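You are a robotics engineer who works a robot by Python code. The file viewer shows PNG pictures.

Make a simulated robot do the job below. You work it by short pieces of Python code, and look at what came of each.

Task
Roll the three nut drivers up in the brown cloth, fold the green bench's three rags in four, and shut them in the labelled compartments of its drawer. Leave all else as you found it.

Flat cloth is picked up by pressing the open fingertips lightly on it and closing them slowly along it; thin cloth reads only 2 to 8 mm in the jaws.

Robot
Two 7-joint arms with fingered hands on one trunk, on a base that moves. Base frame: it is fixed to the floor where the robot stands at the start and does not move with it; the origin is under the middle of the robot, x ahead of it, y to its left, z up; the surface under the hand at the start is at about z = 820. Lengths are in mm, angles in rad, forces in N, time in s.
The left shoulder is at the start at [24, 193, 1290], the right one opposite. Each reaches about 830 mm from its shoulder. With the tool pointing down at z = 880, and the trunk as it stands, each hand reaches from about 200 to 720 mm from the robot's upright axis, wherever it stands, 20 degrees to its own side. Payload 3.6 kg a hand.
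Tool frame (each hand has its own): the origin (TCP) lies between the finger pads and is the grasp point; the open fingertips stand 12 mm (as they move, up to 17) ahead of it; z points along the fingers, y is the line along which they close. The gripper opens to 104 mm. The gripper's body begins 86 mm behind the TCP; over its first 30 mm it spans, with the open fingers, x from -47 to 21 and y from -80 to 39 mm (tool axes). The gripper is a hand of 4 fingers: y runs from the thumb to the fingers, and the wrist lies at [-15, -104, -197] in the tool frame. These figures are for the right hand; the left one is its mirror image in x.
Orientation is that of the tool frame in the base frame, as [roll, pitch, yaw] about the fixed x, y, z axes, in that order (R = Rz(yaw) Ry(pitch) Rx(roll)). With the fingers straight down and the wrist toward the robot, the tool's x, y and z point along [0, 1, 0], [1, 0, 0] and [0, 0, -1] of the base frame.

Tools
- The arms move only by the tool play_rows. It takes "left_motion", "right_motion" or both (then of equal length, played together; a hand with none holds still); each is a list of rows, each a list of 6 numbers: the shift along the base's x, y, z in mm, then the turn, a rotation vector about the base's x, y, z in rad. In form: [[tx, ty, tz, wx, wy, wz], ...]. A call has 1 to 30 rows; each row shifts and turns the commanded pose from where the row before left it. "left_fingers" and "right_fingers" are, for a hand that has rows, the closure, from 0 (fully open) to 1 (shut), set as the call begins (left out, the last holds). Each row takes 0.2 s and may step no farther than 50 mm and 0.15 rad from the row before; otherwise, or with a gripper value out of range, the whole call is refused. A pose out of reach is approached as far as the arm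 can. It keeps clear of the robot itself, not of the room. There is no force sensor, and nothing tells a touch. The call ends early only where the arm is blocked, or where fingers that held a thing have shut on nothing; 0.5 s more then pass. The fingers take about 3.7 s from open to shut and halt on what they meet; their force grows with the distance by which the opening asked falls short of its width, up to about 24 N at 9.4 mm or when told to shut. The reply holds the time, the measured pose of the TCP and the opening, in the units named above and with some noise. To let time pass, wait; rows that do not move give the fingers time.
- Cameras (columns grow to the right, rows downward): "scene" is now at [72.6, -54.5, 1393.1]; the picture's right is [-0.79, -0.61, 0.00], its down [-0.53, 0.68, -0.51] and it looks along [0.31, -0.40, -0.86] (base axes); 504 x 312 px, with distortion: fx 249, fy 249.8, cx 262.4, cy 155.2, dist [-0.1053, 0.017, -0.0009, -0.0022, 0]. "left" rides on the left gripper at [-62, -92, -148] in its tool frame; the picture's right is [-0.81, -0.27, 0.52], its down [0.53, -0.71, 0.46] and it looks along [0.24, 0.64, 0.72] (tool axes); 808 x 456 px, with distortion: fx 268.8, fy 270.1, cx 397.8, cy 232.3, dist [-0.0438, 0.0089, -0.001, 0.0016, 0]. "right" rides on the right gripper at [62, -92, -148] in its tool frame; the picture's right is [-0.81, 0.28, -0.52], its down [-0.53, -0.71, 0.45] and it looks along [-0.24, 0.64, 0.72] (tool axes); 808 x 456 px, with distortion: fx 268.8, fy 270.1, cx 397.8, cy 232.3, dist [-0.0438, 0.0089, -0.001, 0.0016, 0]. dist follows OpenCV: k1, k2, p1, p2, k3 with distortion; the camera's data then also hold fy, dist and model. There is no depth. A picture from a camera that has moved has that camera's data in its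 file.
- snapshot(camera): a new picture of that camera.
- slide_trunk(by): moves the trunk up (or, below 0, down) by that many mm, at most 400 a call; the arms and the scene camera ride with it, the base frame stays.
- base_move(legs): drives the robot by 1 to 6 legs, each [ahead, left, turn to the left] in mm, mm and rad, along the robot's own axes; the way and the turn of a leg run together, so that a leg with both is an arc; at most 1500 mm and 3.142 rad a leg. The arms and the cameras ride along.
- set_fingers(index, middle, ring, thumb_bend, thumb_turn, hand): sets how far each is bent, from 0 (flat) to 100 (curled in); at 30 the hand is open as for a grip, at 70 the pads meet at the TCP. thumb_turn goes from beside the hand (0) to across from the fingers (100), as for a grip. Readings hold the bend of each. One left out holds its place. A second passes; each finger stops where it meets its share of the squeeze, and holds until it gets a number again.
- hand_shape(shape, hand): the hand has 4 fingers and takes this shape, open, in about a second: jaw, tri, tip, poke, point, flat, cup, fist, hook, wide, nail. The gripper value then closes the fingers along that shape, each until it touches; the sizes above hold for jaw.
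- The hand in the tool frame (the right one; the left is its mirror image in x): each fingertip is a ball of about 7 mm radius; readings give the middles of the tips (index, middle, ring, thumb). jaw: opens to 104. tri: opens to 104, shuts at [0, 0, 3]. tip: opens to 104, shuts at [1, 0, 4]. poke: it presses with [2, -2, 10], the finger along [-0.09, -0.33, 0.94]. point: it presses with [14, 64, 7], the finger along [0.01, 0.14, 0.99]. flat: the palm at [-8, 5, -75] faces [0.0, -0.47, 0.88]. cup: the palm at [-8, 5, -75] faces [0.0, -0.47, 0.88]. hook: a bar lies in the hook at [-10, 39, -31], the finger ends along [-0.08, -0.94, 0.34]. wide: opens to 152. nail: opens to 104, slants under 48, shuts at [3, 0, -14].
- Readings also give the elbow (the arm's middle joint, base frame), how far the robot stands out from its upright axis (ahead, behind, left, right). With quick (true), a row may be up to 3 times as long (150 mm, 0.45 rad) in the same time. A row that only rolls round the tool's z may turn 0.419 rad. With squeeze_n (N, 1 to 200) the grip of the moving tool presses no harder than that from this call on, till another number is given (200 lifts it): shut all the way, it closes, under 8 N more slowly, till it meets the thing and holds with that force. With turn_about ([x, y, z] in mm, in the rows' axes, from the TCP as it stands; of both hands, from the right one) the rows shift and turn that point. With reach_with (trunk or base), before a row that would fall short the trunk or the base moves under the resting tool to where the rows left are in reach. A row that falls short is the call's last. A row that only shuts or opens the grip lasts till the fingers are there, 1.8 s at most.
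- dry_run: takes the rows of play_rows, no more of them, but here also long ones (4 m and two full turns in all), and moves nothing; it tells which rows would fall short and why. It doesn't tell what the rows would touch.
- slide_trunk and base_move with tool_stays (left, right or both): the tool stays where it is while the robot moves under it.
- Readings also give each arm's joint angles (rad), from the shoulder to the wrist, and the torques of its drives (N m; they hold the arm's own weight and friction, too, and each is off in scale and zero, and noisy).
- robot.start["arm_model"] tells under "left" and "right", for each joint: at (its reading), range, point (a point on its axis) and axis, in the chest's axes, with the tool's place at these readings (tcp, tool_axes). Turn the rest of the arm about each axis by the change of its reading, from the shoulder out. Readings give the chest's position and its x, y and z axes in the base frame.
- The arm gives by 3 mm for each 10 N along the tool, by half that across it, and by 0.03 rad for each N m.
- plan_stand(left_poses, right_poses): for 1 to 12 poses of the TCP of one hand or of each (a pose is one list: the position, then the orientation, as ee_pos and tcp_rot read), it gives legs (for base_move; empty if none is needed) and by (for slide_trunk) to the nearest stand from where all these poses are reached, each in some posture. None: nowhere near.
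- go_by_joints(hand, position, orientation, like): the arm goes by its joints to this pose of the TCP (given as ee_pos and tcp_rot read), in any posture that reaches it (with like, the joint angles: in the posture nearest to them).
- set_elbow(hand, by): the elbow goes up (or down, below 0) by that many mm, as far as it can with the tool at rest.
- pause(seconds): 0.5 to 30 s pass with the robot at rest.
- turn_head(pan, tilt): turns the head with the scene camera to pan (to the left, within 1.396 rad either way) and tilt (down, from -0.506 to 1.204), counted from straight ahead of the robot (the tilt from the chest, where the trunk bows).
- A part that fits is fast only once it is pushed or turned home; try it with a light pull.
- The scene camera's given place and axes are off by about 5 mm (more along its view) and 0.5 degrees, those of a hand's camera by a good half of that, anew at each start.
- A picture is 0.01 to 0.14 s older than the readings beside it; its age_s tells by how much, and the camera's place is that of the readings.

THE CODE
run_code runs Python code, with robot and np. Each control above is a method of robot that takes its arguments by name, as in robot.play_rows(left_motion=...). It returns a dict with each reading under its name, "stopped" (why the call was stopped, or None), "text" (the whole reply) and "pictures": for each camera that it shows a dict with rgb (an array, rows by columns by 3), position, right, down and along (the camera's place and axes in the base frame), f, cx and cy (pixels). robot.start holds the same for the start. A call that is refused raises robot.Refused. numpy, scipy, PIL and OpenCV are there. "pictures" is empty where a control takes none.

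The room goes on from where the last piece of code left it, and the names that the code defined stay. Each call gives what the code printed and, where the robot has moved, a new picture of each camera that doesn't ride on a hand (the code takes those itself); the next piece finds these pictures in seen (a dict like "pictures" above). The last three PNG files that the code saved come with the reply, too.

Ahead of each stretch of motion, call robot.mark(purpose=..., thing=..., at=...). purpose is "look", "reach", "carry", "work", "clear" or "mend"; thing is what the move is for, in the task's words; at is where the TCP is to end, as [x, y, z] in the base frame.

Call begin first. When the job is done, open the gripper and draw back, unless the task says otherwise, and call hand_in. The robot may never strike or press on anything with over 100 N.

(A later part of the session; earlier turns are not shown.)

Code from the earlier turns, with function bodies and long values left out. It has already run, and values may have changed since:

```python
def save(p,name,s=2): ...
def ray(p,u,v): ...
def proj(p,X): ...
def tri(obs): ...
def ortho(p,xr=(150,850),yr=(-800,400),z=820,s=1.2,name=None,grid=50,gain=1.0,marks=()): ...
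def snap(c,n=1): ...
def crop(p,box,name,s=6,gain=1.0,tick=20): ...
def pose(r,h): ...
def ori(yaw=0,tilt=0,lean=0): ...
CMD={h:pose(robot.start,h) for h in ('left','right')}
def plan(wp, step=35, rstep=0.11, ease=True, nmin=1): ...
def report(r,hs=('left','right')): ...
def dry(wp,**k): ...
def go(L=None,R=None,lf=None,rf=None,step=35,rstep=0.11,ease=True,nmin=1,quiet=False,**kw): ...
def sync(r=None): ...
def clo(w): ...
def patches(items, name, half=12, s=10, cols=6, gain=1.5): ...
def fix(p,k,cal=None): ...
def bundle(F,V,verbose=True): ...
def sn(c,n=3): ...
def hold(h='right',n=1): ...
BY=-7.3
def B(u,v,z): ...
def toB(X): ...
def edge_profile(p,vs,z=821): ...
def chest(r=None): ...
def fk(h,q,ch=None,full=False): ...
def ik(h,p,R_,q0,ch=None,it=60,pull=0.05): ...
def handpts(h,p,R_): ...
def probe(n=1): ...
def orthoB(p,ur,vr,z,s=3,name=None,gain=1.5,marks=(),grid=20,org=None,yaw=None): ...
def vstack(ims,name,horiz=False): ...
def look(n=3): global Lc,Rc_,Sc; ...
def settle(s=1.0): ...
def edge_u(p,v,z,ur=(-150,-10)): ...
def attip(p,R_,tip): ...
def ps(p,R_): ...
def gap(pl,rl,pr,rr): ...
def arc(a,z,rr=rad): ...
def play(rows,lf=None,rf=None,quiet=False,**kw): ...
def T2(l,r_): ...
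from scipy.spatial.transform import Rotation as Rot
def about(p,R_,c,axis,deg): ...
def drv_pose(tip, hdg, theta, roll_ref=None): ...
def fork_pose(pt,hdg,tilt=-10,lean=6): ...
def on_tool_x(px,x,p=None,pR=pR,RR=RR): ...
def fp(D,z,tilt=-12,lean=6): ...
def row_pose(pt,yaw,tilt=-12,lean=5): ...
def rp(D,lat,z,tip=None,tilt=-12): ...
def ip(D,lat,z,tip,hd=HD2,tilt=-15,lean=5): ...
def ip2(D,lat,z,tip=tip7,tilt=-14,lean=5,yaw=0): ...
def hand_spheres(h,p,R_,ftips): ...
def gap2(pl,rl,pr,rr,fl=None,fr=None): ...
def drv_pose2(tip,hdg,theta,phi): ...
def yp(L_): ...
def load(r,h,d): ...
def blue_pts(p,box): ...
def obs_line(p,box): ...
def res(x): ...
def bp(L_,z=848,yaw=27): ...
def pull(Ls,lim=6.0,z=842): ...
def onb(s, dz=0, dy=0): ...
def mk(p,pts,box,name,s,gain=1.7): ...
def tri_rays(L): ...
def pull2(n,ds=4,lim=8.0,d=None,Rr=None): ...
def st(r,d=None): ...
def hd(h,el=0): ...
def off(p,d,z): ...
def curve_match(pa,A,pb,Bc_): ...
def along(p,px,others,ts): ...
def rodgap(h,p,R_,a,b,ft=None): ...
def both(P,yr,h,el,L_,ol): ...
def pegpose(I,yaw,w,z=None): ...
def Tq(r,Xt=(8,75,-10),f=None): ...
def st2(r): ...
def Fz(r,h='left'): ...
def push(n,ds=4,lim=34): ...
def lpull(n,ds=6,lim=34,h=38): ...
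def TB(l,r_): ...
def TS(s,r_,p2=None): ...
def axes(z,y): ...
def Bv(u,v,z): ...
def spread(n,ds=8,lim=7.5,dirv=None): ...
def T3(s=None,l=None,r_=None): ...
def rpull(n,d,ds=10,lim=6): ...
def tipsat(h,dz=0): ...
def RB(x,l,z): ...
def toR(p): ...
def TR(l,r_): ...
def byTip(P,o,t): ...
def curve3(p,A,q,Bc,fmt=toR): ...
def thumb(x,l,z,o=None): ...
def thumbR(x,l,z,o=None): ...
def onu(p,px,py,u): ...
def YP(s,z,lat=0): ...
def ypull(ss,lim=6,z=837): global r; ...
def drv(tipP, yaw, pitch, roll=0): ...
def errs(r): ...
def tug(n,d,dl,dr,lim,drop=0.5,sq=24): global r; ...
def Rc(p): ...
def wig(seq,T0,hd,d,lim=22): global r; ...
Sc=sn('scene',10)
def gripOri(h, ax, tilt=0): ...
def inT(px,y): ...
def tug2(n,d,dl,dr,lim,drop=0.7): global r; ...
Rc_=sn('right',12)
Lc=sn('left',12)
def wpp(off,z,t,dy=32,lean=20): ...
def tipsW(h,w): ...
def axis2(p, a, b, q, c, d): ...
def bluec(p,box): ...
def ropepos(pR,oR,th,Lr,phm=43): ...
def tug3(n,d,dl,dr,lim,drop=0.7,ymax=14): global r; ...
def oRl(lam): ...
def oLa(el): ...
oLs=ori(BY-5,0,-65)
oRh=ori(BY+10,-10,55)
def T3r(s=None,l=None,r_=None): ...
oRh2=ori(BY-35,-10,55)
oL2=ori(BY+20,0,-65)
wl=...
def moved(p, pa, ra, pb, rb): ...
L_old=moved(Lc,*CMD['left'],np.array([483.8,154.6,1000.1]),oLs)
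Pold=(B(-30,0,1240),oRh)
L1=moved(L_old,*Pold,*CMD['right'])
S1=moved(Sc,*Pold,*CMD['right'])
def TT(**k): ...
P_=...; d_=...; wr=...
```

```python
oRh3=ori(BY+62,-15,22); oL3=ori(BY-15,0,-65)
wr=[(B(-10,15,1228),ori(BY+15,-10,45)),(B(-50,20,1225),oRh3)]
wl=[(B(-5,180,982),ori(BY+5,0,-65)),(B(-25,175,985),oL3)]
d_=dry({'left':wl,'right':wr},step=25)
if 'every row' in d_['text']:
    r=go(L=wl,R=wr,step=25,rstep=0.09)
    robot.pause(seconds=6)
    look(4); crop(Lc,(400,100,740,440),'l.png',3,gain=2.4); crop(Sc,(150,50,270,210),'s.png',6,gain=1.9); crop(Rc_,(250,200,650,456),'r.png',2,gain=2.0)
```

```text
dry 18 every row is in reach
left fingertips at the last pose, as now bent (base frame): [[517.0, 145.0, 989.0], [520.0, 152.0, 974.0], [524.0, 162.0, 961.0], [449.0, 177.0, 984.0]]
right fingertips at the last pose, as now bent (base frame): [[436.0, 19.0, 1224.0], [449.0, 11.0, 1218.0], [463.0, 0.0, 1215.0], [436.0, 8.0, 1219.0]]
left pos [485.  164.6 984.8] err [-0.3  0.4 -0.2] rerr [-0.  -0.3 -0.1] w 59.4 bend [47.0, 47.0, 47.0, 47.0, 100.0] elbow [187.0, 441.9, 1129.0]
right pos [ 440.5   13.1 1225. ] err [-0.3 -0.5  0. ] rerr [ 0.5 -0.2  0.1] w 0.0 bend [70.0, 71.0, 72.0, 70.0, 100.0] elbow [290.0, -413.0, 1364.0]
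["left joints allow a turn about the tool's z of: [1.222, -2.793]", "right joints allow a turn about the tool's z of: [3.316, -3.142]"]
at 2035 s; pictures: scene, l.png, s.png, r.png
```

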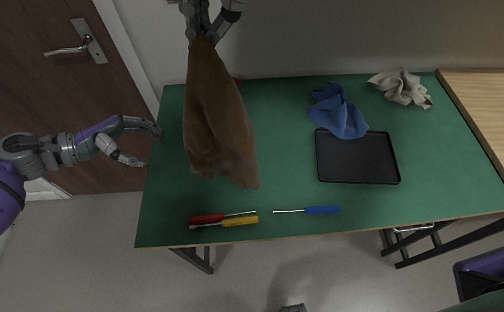

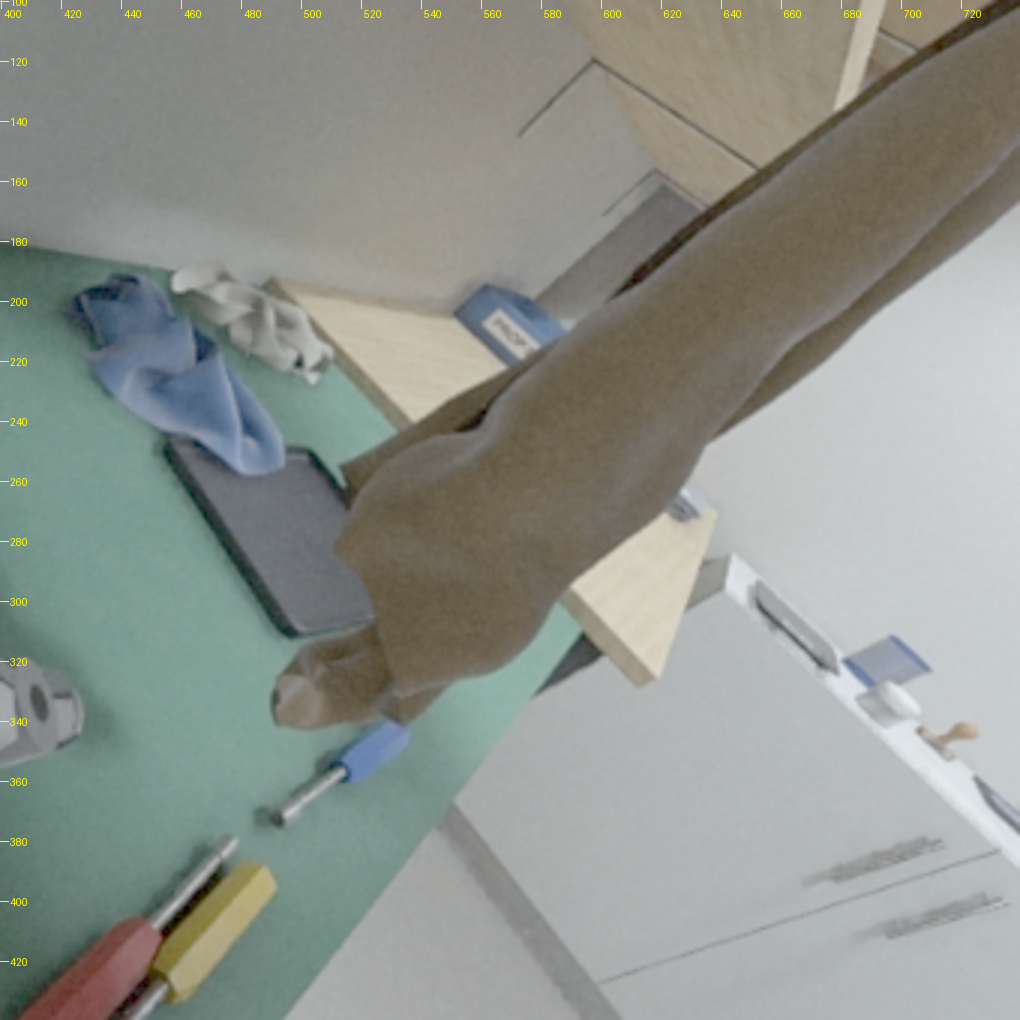

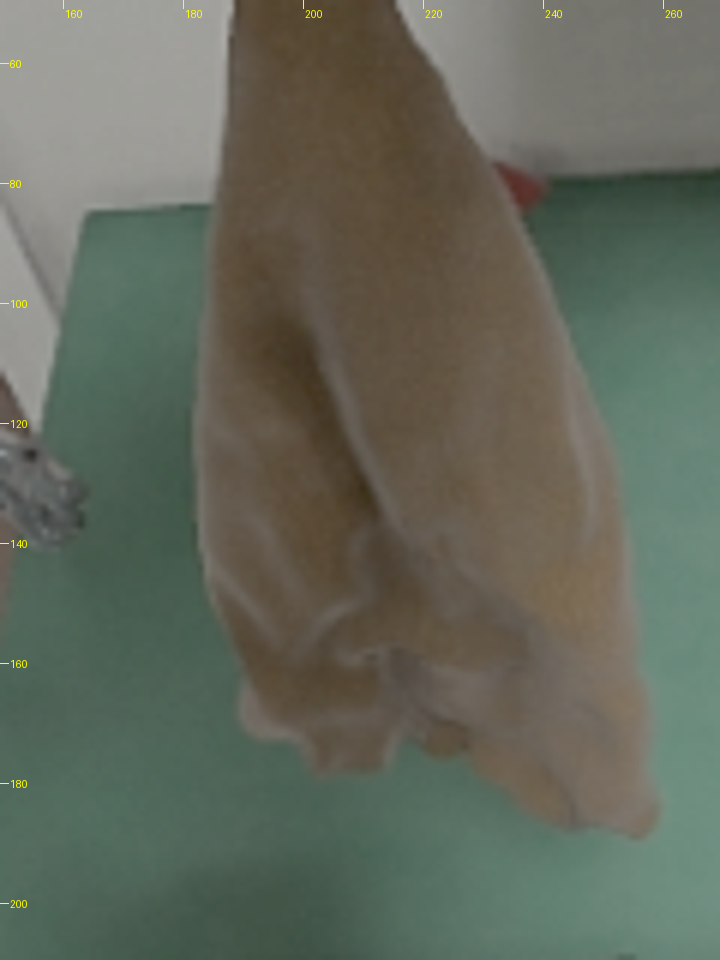

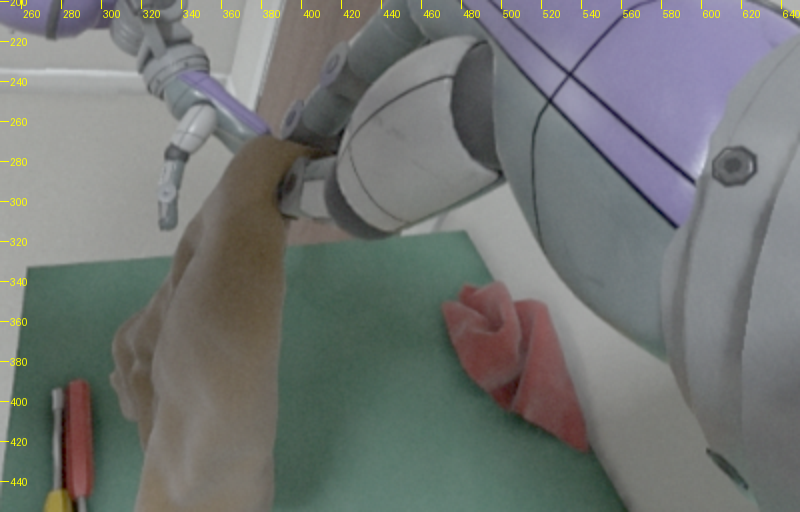

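```python
def rayline(p,px,ts,others):
    d=ray(p,*px); d=d[1] if isinstance(d,tuple) else d; d=d/np.linalg.norm(d)
    for t in ts:
        X=np.array(p['position'])+t*d; print(t,toB(X).round(),'dR',round(np.linalg.norm(X-CMD['right'][0])),'dL',round(np.linalg.norm(X-CMD['left'][0])),[np.round(proj(q,X)).astype(int).tolist() for q in others])
for px in [(514,255),(511,281),(532,330)]:
    print(px); rayline(Lc,px,range(220,440,40),[Sc,Rc_])
print(T3r((190,170),(511,281)),T3r((201,178),(532,330)),T3r((257,188),(534,341)),T3r((223,175),(492,335)))
crop(Sc,(175,125,270,200),'s.png',10,gain=1.9); crop(Lc,(480,220,620,360),'l.png',7,gain=2.4)
```

```text
(514, 255)
220 [ -48.  100. 1035.] dR 206 dL 93 [[177, 138], [353, 333]]
260 [ -40.   63. 1022.] dR 207 dL 119 [[199, 138], [361, 365]]
300 [ -33.   26. 1009.] dR 216 dL 151 [[220, 138], [370, 399]]
340 [-25. -11. 996.] dR 232 dL 186 [[239, 138], [380, 437]]
380 [-17. -48. 983.] dR 253 dL 223 [[258, 137], [392, 478]]
420 [-10. -85. 971.] dR 278 dL 261 [[275, 137], [404, 524]]
(511, 281)
220 [ -61.  103. 1022.] dR 220 dL 88 [[177, 149], [341, 338]]
260 [ -56.   67. 1006.] dR 224 dL 115 [[198, 150], [347, 370]]
300 [-51.  30. 991.] dR 235 dL 147 [[219, 151], [353, 404]]
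340 [-46.  -6. 975.] dR 251 dL 183 [[238, 152], [359, 442]]
380 [-41. -43. 960.] dR 273 dL 220 [[256, 153], [367, 483]]
420 [-36. -79. 944.] dR 298 dL 258 [[273, 154], [375, 528]]
(532, 330)
220 [ -96.  106. 1012.] dR 234 dL 103 [[175, 168], [314, 343]]
260 [-97.  70. 994.] dR 241 dL 128 [[197, 172], [313, 376]]
300 [-98.  34. 977.] dR 253 dL 159 [[217, 176], [312, 412]]
340 [-99.  -2. 960.] dR 271 dL 194 [[237, 179], [312, 452]]
380 [-101.  -38.  943.] dR 293 dL 230 [[256, 183], [311, 495]]
420 [-102.  -74.  925.] dR 319 dL 268 [[273, 186], [310, 544]]
(array([ -75.,   81., 1002.]), array([19.2, 19.2]), 232) (array([-102.,   62.,  988.]), array([4.8, 4.8]), 246) (array([-111.,  -40.,  936.]), array([1.3, 1.3]), 302) (array([-79.,  30., 937.]), array([3.6, 3.6]), 290)
at 2035 s; pictures: s.png, l.png
```

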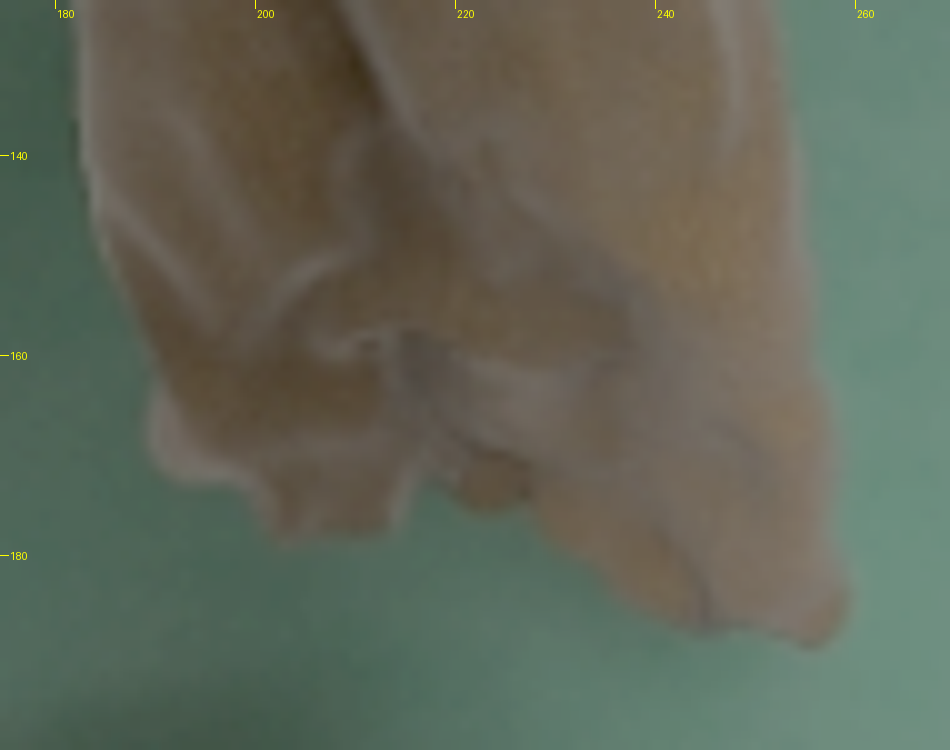

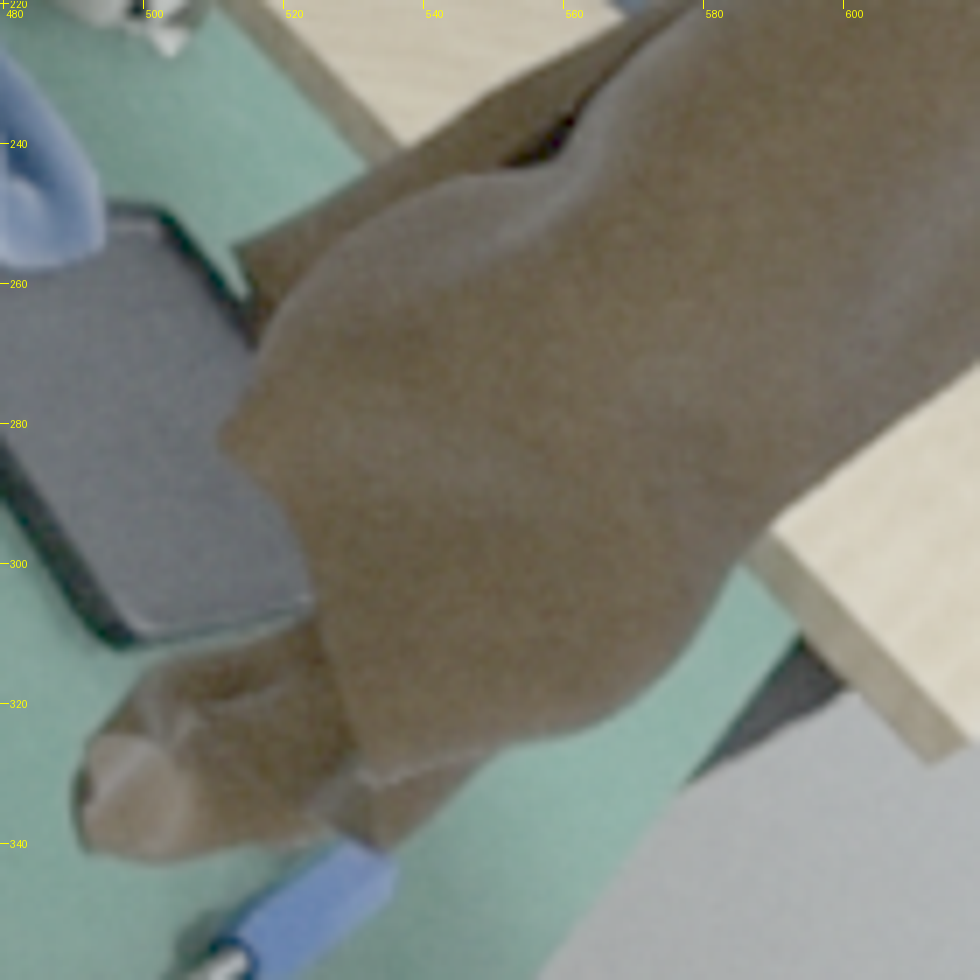

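```python
Lprev=Lc; Sprev=Sc; Rpose_prev=CMD['right']
oRh4=ori(BY+85,-20,15); oL4=ori(BY-55,0,-55)
wr=[(B(-45,30,1225),oRh4)]
wl=[(B(-15,125,1035),oL4)]
print(toB(wr[0][0]+oRh4.apply([-15,-104,-197])).round(),gap2(*wl[0],*wr[0]))
d_=dry({'left':wl,'right':wr},step=25)
if 'every row' in d_['text']:
    r=go(L=wl,R=wr,step=25,rstep=0.08,lf=clo(46))
    robot.pause(seconds=5)
    look(4); crop(Lc,(340,100,680,440),'l.png',3,gain=2.4); crop(Sc,(130,70,270,210),'s.png',6,gain=1.9); crop(Rc_,(250,200,650,456),'r.png',2,gain=2.0)
```

```text
[   6. -137. 1365.] (np.float64(164.0), 2, 10)
dry 8 every row is in reach
left fingertips at the last pose, as now bent (base frame): [[500.0, 78.0, 1038.0], [509.0, 83.0, 1024.0], [520.0, 88.0, 1013.0], [469.0, 146.0, 1033.0]]
right fingertips at the last pose, as now bent (base frame): [[441.0, 27.0, 1224.0], [457.0, 24.0, 1218.0], [474.0, 18.0, 1218.0], [446.0, 16.0, 1219.0]]
left pos [ 489.4  114.1 1035. ] err [0.5 0.8 0. ] rerr [-0.3 -0.1  0.1] w 45.4 bend [52.0, 52.0, 52.0, 52.0, 100.0] elbow [311.0, 358.0, 1154.0]
right pos [ 446.9   22.5 1225.1] err [-0.2 -0.4  0.1] rerr [-0.1 -0.3 -0. ] w 0.0 bend [70.0, 71.0, 72.0, 70.0, 100.0] elbow [321.0, -391.0, 1322.0]
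["left joints allow a turn about the tool's z of: [0.524, -2.618]", "right joints allow a turn about the tool's z of: [3.665, -2.618]"]
at 2043 s; pictures: scene, l.png, s.png, r.png
```

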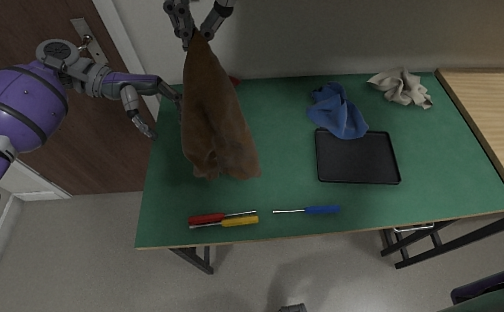

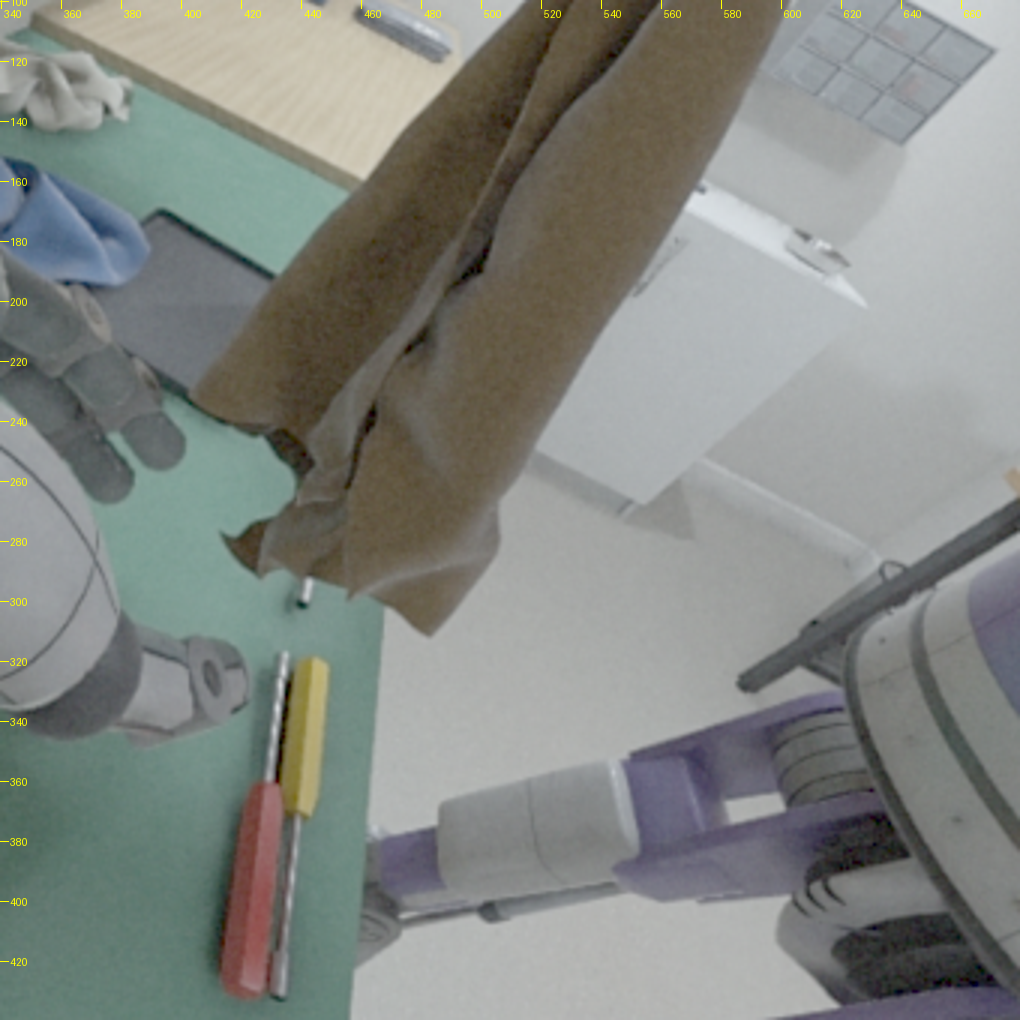

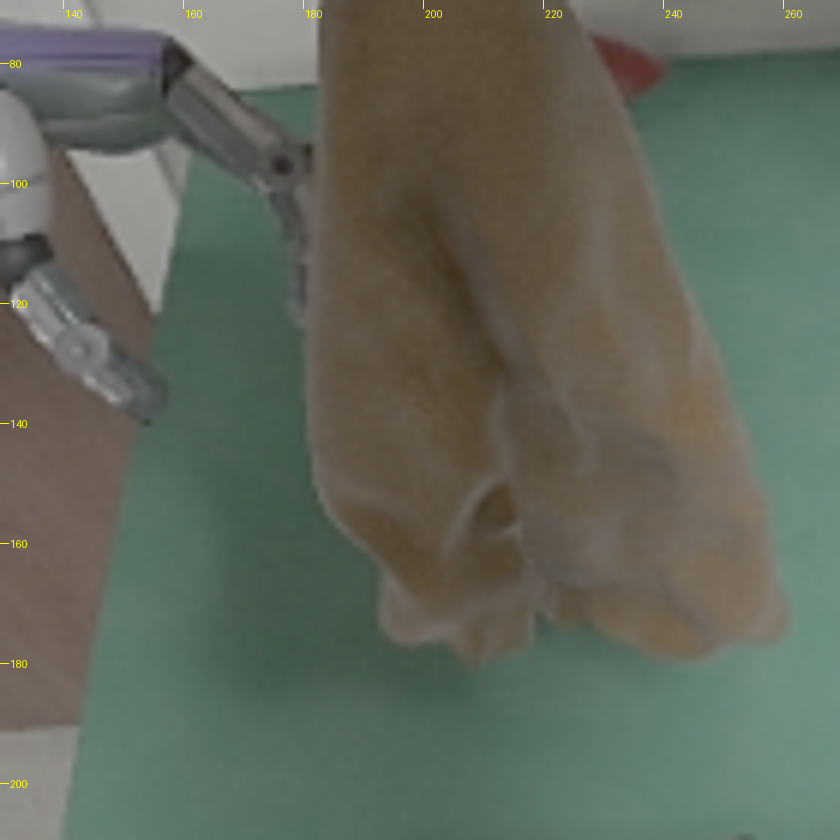

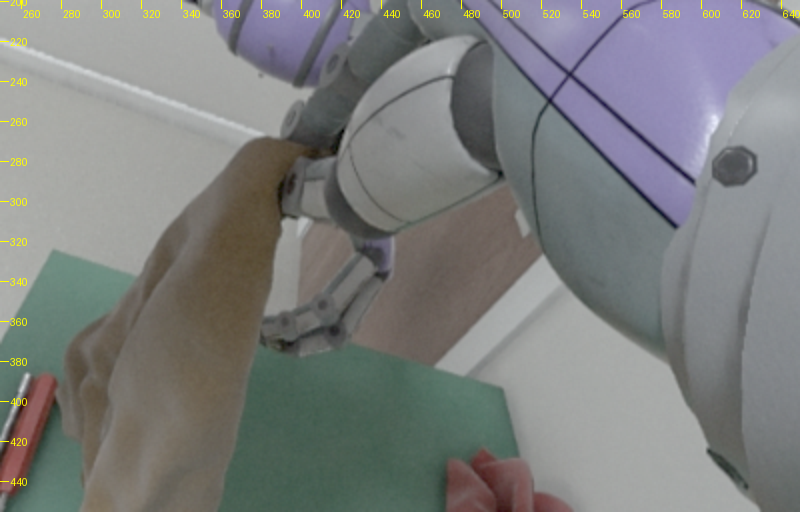

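```python
Q=Rot.from_euler('z',23,degrees=True)
L1=moved(Lprev,Rpose_prev[0],Rot.identity(),CMD['right'][0],Q); S1=moved(Sprev,Rpose_prev[0],Rot.identity(),CMD['right'][0],Q)
print('dark',TT(l=(403,232),l1=(514,255)))
for a in [(455,298),(483,311),(439,267),(427,291),(413,277)]:
    for b in [(511,281),(532,330),(492,335)]:
        t=TT(l=a,l1=b)
        if t[1][0]<9: print(a,b,t)
print(TT(l=(483,311),s=(208,180)),TT(l=(455,298),s=(195,176)))
crop(Lc,(390,150,530,320),'l.png',6,gain=2.4); crop(Lc,(440,0,700,200),'l2.png',4,gain=2.4)
```

```text
dark (array([ -7.,   9., 993.]), array([2.2, 2.2]), 236, {'s': (229, 132), 'r': (355, 451), 's1': (241, 138)})
(455, 298) (511, 281) (array([ -73.,   80., 1009.]), array([2., 2.]), 224, {'s': (190, 157), 'r': (320, 367), 's1': (193, 150)})
(483, 311) (511, 281) (array([ -89.,  101., 1024.]), array([2.8, 2.8]), 218, {'s': (176, 161), 'r': (316, 343), 's1': (177, 149)})
(483, 311) (532, 330) (array([-109.,   65.,  996.]), array([2.2, 2.2]), 240, {'s': (198, 177), 'r': (286, 375), 's1': (192, 171)})
(439, 267) (511, 281) (array([-54.,  43., 995.]), array([2.4, 2.4]), 230, {'s': (212, 151), 'r': (323, 407), 's1': (216, 151)})
(439, 267) (532, 330) (array([-73., -25., 947.]), array([4.9, 4.9]), 285, {'s': (248, 170), 'r': (277, 488), 's1': (246, 181)})
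(427, 291) (492, 335) (array([-70.,   7., 922.]), array([0.7, 0.7]), 305, {'s': (234, 176), 'r': (289, 461), 's1': (234, 181)})
(413, 277) (492, 335) (array([-52., -32., 894.]), array([0.4, 0.4]), 337, {'s': (253, 173), 'r': (287, 514), 's1': (254, 184)})
(array([-113.,   52.,  984.]), array([3.7, 3.7]), 251, {'r': (277, 389), 's1': (199, 178), 'l1': (529, 342)}) (array([-90.,  69., 985.]), array([11.6, 11.6]), 247, {'r': (301, 381), 's1': (197, 165), 'l1': (506, 315)})
at 2043 s; pictures: l.png, l2.png
```

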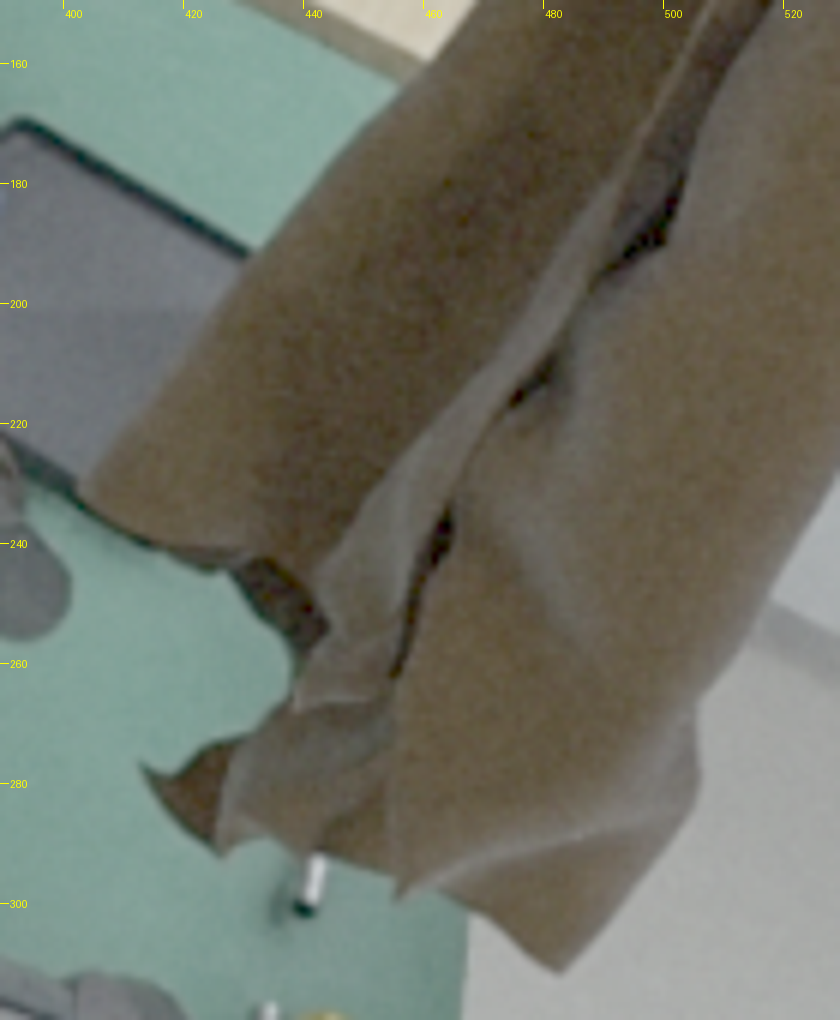

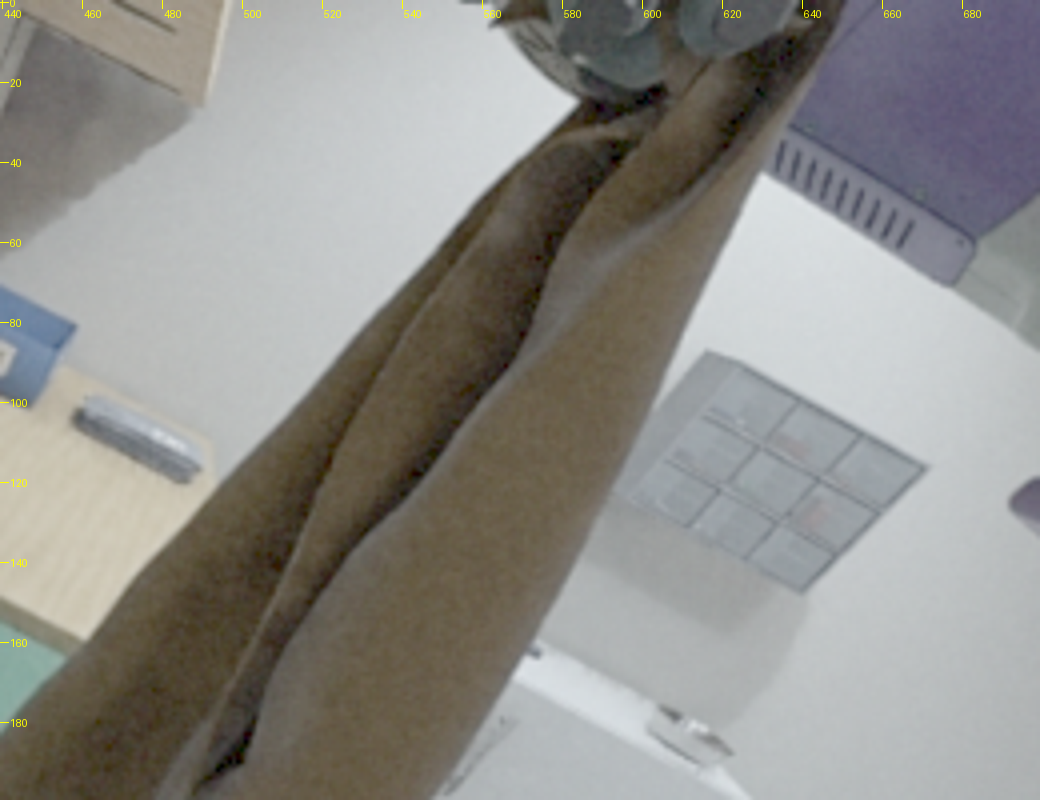

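```python
LA=Lc
oL5=ori(BY-62,0,-60)
wl=[(B(-48,98,1026),oL5)]
d_=dry({'left':wl},step=25)
if 'every row' in d_['text']:
    r=go(L=wl,step=18,lf=clo(34))
    robot.pause(seconds=1)
    look(4); crop(Lc,(340,150,540,350),'l.png',5,gain=2.4); crop(Rc_,(270,300,450,440),'r.png',5,gain=2.0)
```

```text
dry 3 every row is in reach
left fingertips at the last pose, as now bent (base frame): [[458.0, 61.0, 1030.0], [466.0, 64.0, 1015.0], [477.0, 67.0, 1003.0], [440.0, 120.0, 1025.0]]
left pos [ 452.9   91.5 1026. ] err [0.2 0.8 0. ] rerr [-0.2  0.  -0.1] w 33.9 bend [57.0, 57.0, 57.0, 57.0, 100.0] elbow [310.0, 346.0, 1139.0]
["left joints allow a turn about the tool's z of: [0.698, -2.793]"]
at 2045 s; pictures: scene, l.png, r.png
```

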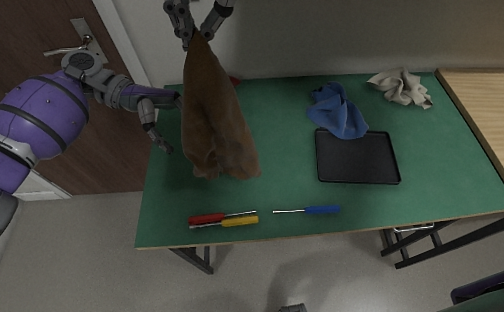

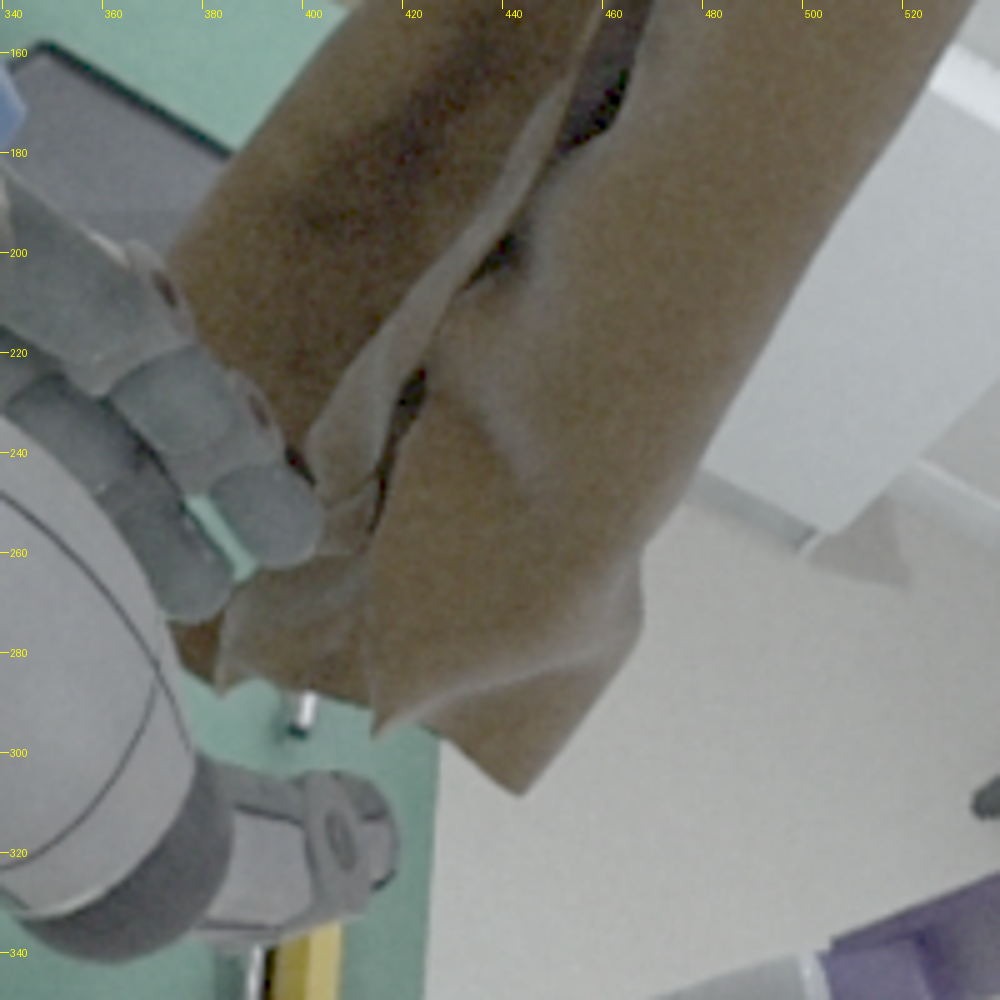

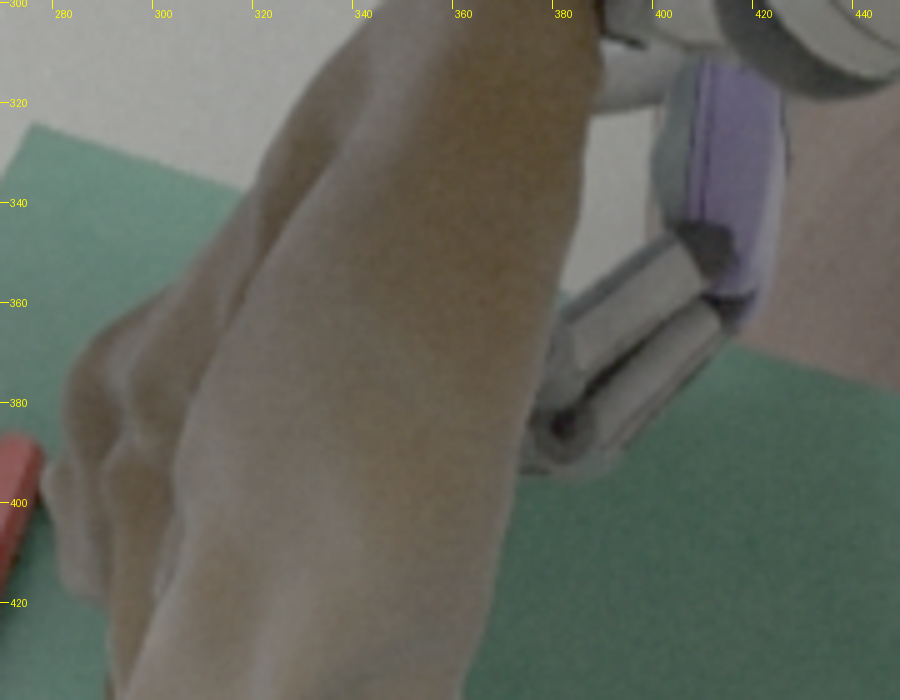

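```python
def toL(X): return CMD['left'][1].inv().apply(X-CMD['left'][0]).round()
def toR(X): return CMD['right'][1].inv().apply(X-CMD['right'][0]).round()
for n,a,b in [('E',(455.5,299),(414.5,297)),('fold',(483,311.5),(444,308.5)),('bulge',(505,283),(467,277)),('edge1',(456,263),(413,256)),('edge2',(465,233),(425,223)),('edge3',(500,190),(462,175)),('strip',(442,245),(401,237)),('stripc',(439,267),(398,260)),('low',(426,292),(383,288))]:
    X,e=tri([(LA,*a),(Lc,*b)]); print(n,toB(X).round(),np.round(e,1),toL(X),round(np.linalg.norm(X-CMD['right'][0])))
X,e=tri([(LA,455.5,299),(Lc,414.5,297),(L1,511,281)]); print(toB(X),e)
```

```text
E [ -69.   90. 1015.] [0.2 0.2] [-2. -3. 25.] 220
fold [-105.   73. 1000.] [0.3 0.3] [-9. -5. 66.] 237
bulge [-109.   56. 1028.] [0.3 0.3] [-39.   8.  63.] 209
edge1 [ -32.  147. 1093.] [0.7 0.7] [-40. -36. -65.] 177
edge2 [ -49.   65. 1061.] [0.2 0.2] [-39.  28.  -3.] 168
edge3 [ -62.   27. 1092.] [0.1 0.1] [-80.  57.   7.] 134
strip [-215. -773.  441.] [0.2 0.2] [229. 690. 775.] 1135
stripc [-119. -204.  790.] [0.2 0.2] [102. 234. 295.] 499
low [-65.  21. 934.] [0.4 0.4] [54. 60. 91.] 292
[ -73.43420674   81.83951549 1008.55890485] [1.3, 1.8, 3.1]
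at 2045 s; pictures: none, as the robot has not moved
```

```python
pl,ol=CMD['left']
wl=[(pl+ol.apply([-9,1,35]),ol)]
print(toB(wl[0][0]))
d_=dry({'left':wl},step=25)
if 'every row' in d_['text']:
    r=go(L=wl,step=12,lf=clo(34))
    robot.pause(seconds=1)
    look(4); crop(Lc,(340,180,500,350),'l.png',6,gain=2.4); crop(Sc,(150,110,240,200),'s.png',8,gain=1.9)
```

```text
[ -78.2667192    80.77432988 1016.29422863]
dry 2 every row is in reach
left fingertips at the last pose, as now bent (base frame): [[423.0, 54.0, 1020.0], [431.0, 57.0, 1005.0], [442.0, 60.0, 993.0], [410.0, 101.0, 1015.0]]
left pos [ 420.7   78.5 1016.8] err [0.2 1.  0.5] rerr [-0.2 -0.1  0. ] w 34.4 bend [57.0, 57.0, 57.0, 57.0, 100.0] elbow [291.0, 364.0, 1129.0]
["left joints allow a turn about the tool's z of: [0.873, -2.967]"]
at 2048 s; pictures: scene, l.png, s.png
```

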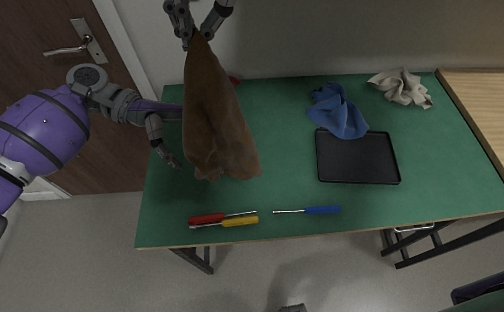

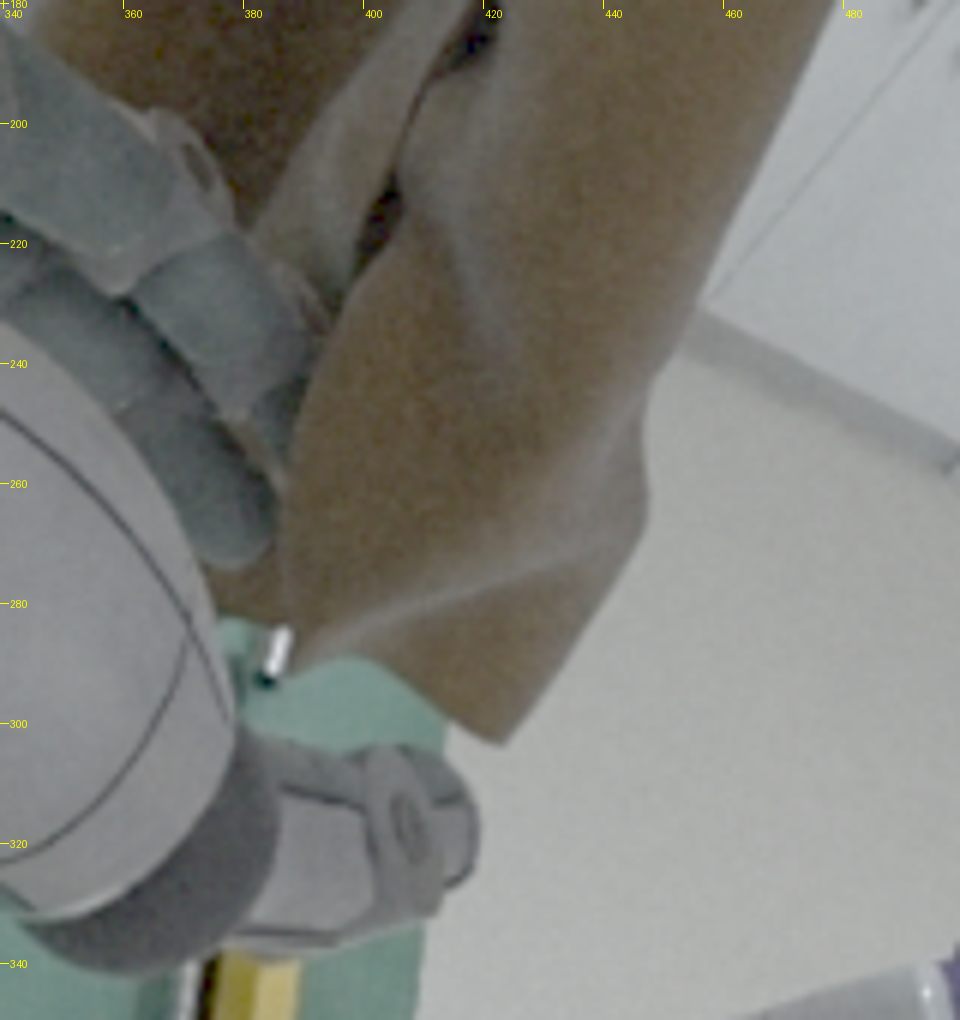

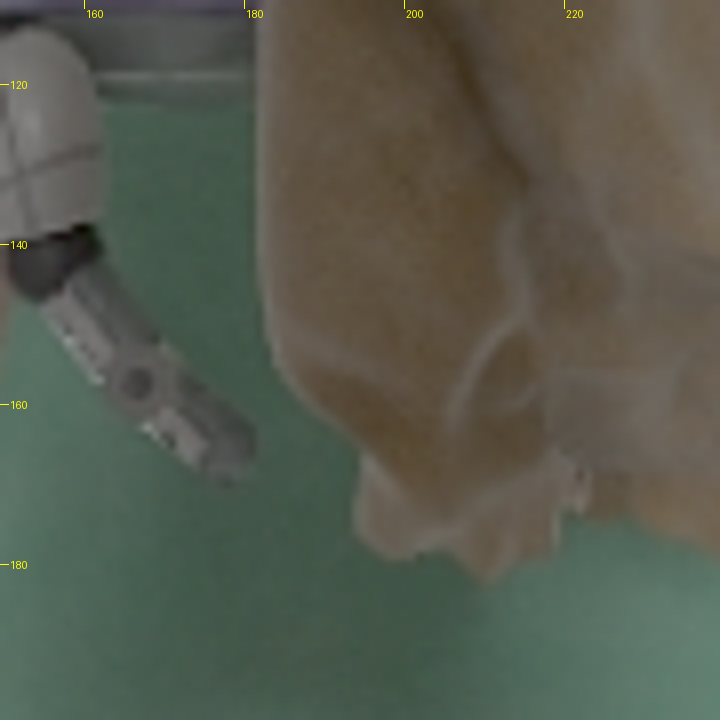

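```python
pl,ol=CMD['left']
r=go(L=[(pl+ol.apply([-2,2,7]),ol)],nmin=2,lf=clo(26),squeeze_n=20,quiet=True)
r=play(hold('left',1),lf=1.0,squeeze_n=20,quiet=True)
r=play(hold('left',3),lf=1.0,squeeze_n=20)
print(r['left_fingertips'])
look(3); crop(Lc,(340,180,500,350),'l.png',6,gain=2.4); crop(Sc,(150,110,240,200),'s.png',8,gain=1.9)
```

```text
left pos [ 415.1   74.1 1015.1] err [0.5 1.  0.6] rerr [-0.2  0.  -0. ] w 0.0 bend [65.0, 73.0, 72.0, 70.0, 100.0] elbow [288.0, 366.0, 1127.0]
["left joints allow a turn about the tool's z of: [0.873, -2.967]"]
[[-7.1, 6.5, 4.7], [12.2, -4.0, 1.5], [27.7, -1.2, -0.4], [1.3, -3.8, 4.3]]
at 2052 s; pictures: scene, l.png, s.png
```

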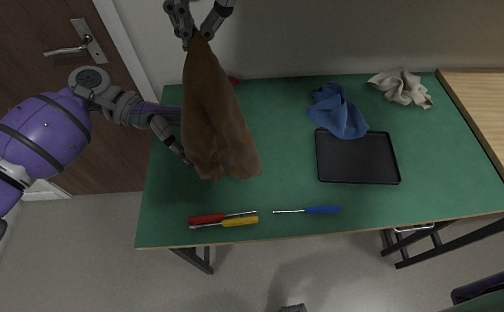

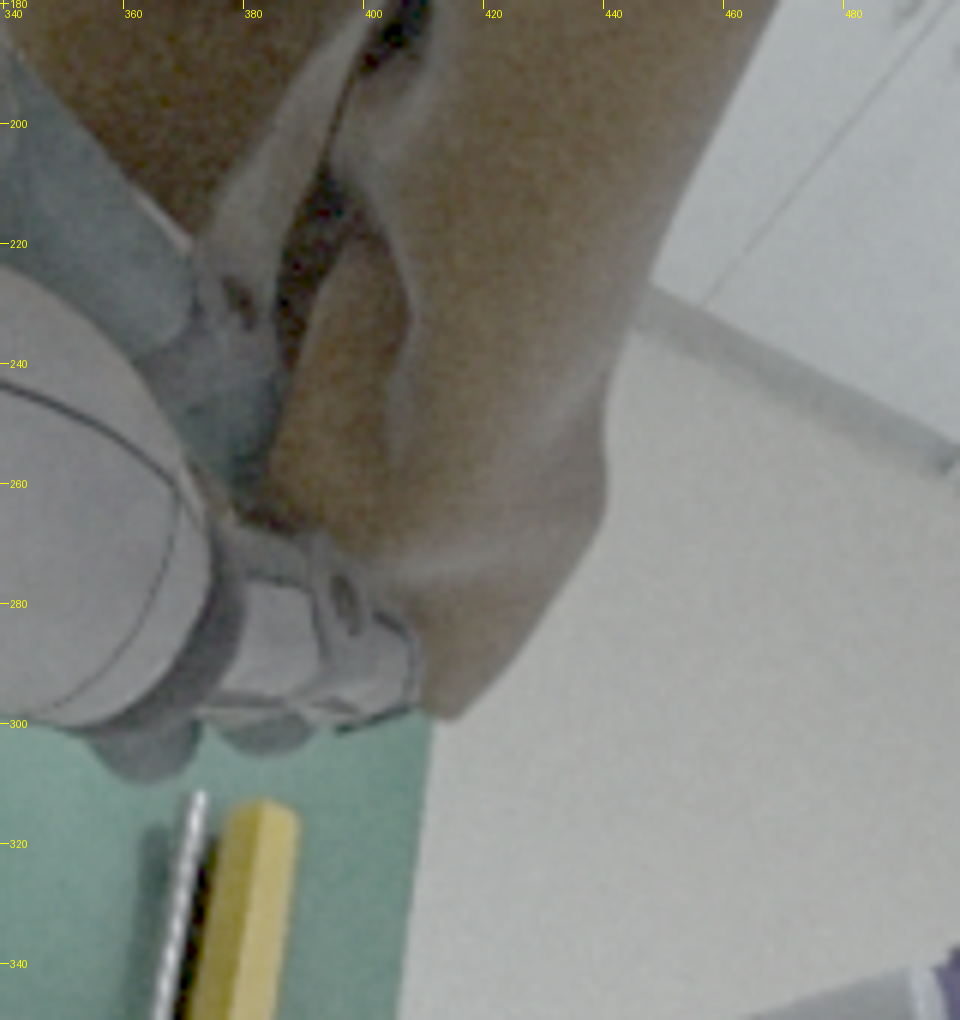

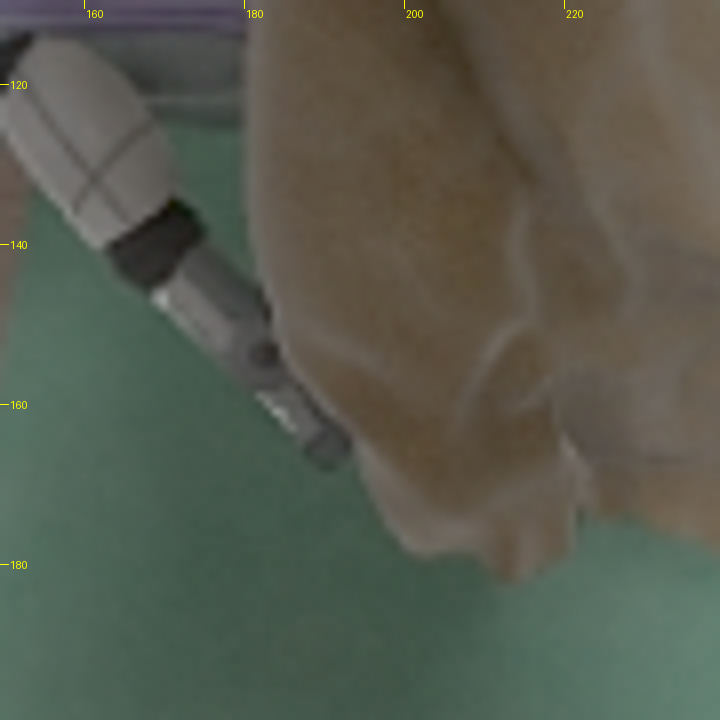

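```python
robot.mark(purpose='work',thing='brown cloth',at=B(0,160,1150).tolist())
oLp=ori(BY,-15,-50); oRp=ori(BY,-15,50)
wl=[(B(-55,135,1075),ori(BY-35,-5,-57)),(B(-10,160,1150),oLp)]
wr=[(B(-30,0,1195),ori(BY+45,-17,32)),(B(-10,-45,1150),oRp)]
print([gap2(*a,*b) for a,b in zip(wl,wr)])
d_=dry({'left':wl,'right':wr},step=22)
if 'every row' in d_['text']:
    r=go(L=wl,R=wr,step=22,rstep=0.1)
    robot.pause(seconds=4)
    look(3); crop(Sc,(100,20,320,220),'s.png',4,gain=1.9); save(Lc,'l.png',1); save(Rc_,'r.png',1)
```

```text
[(np.float64(148.8), 1, 0), (np.float64(176.3), 0, 0)]
dry 15 every row is in reach
left fingertips at the last pose, as now bent (base frame): [[504.0, 139.0, 1154.0], [498.0, 154.0, 1139.0], [505.0, 165.0, 1130.0], [495.0, 146.0, 1146.0]]
right fingertips at the last pose, as now bent (base frame): [[474.0, -50.0, 1153.0], [476.0, -60.0, 1139.0], [474.0, -75.0, 1129.0], [465.0, -55.0, 1145.0]]
left pos [ 498.4  148.6 1150.2] err [0.1 1.2 0.2] rerr [-0.1 -0.2 -0.1] w 0.0 bend [65.0, 73.0, 72.0, 70.0, 100.0] elbow [154.0, 494.0, 1238.0]
right pos [ 471.4  -56.1 1150.5] err [-0.9 -0.1  0.5] rerr [ 0.1 -0.2  0. ] w 0.0 bend [71.0, 71.0, 72.0, 70.0, 100.0] elbow [222.0, -470.0, 1253.0]
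["left joints allow a turn about the tool's z of: [0.0, 0.0]", "right joints allow a turn about the tool's z of: [0.0, -5.76]"]
at 2060 s; pictures: scene, s.png, l.png, r.png
```

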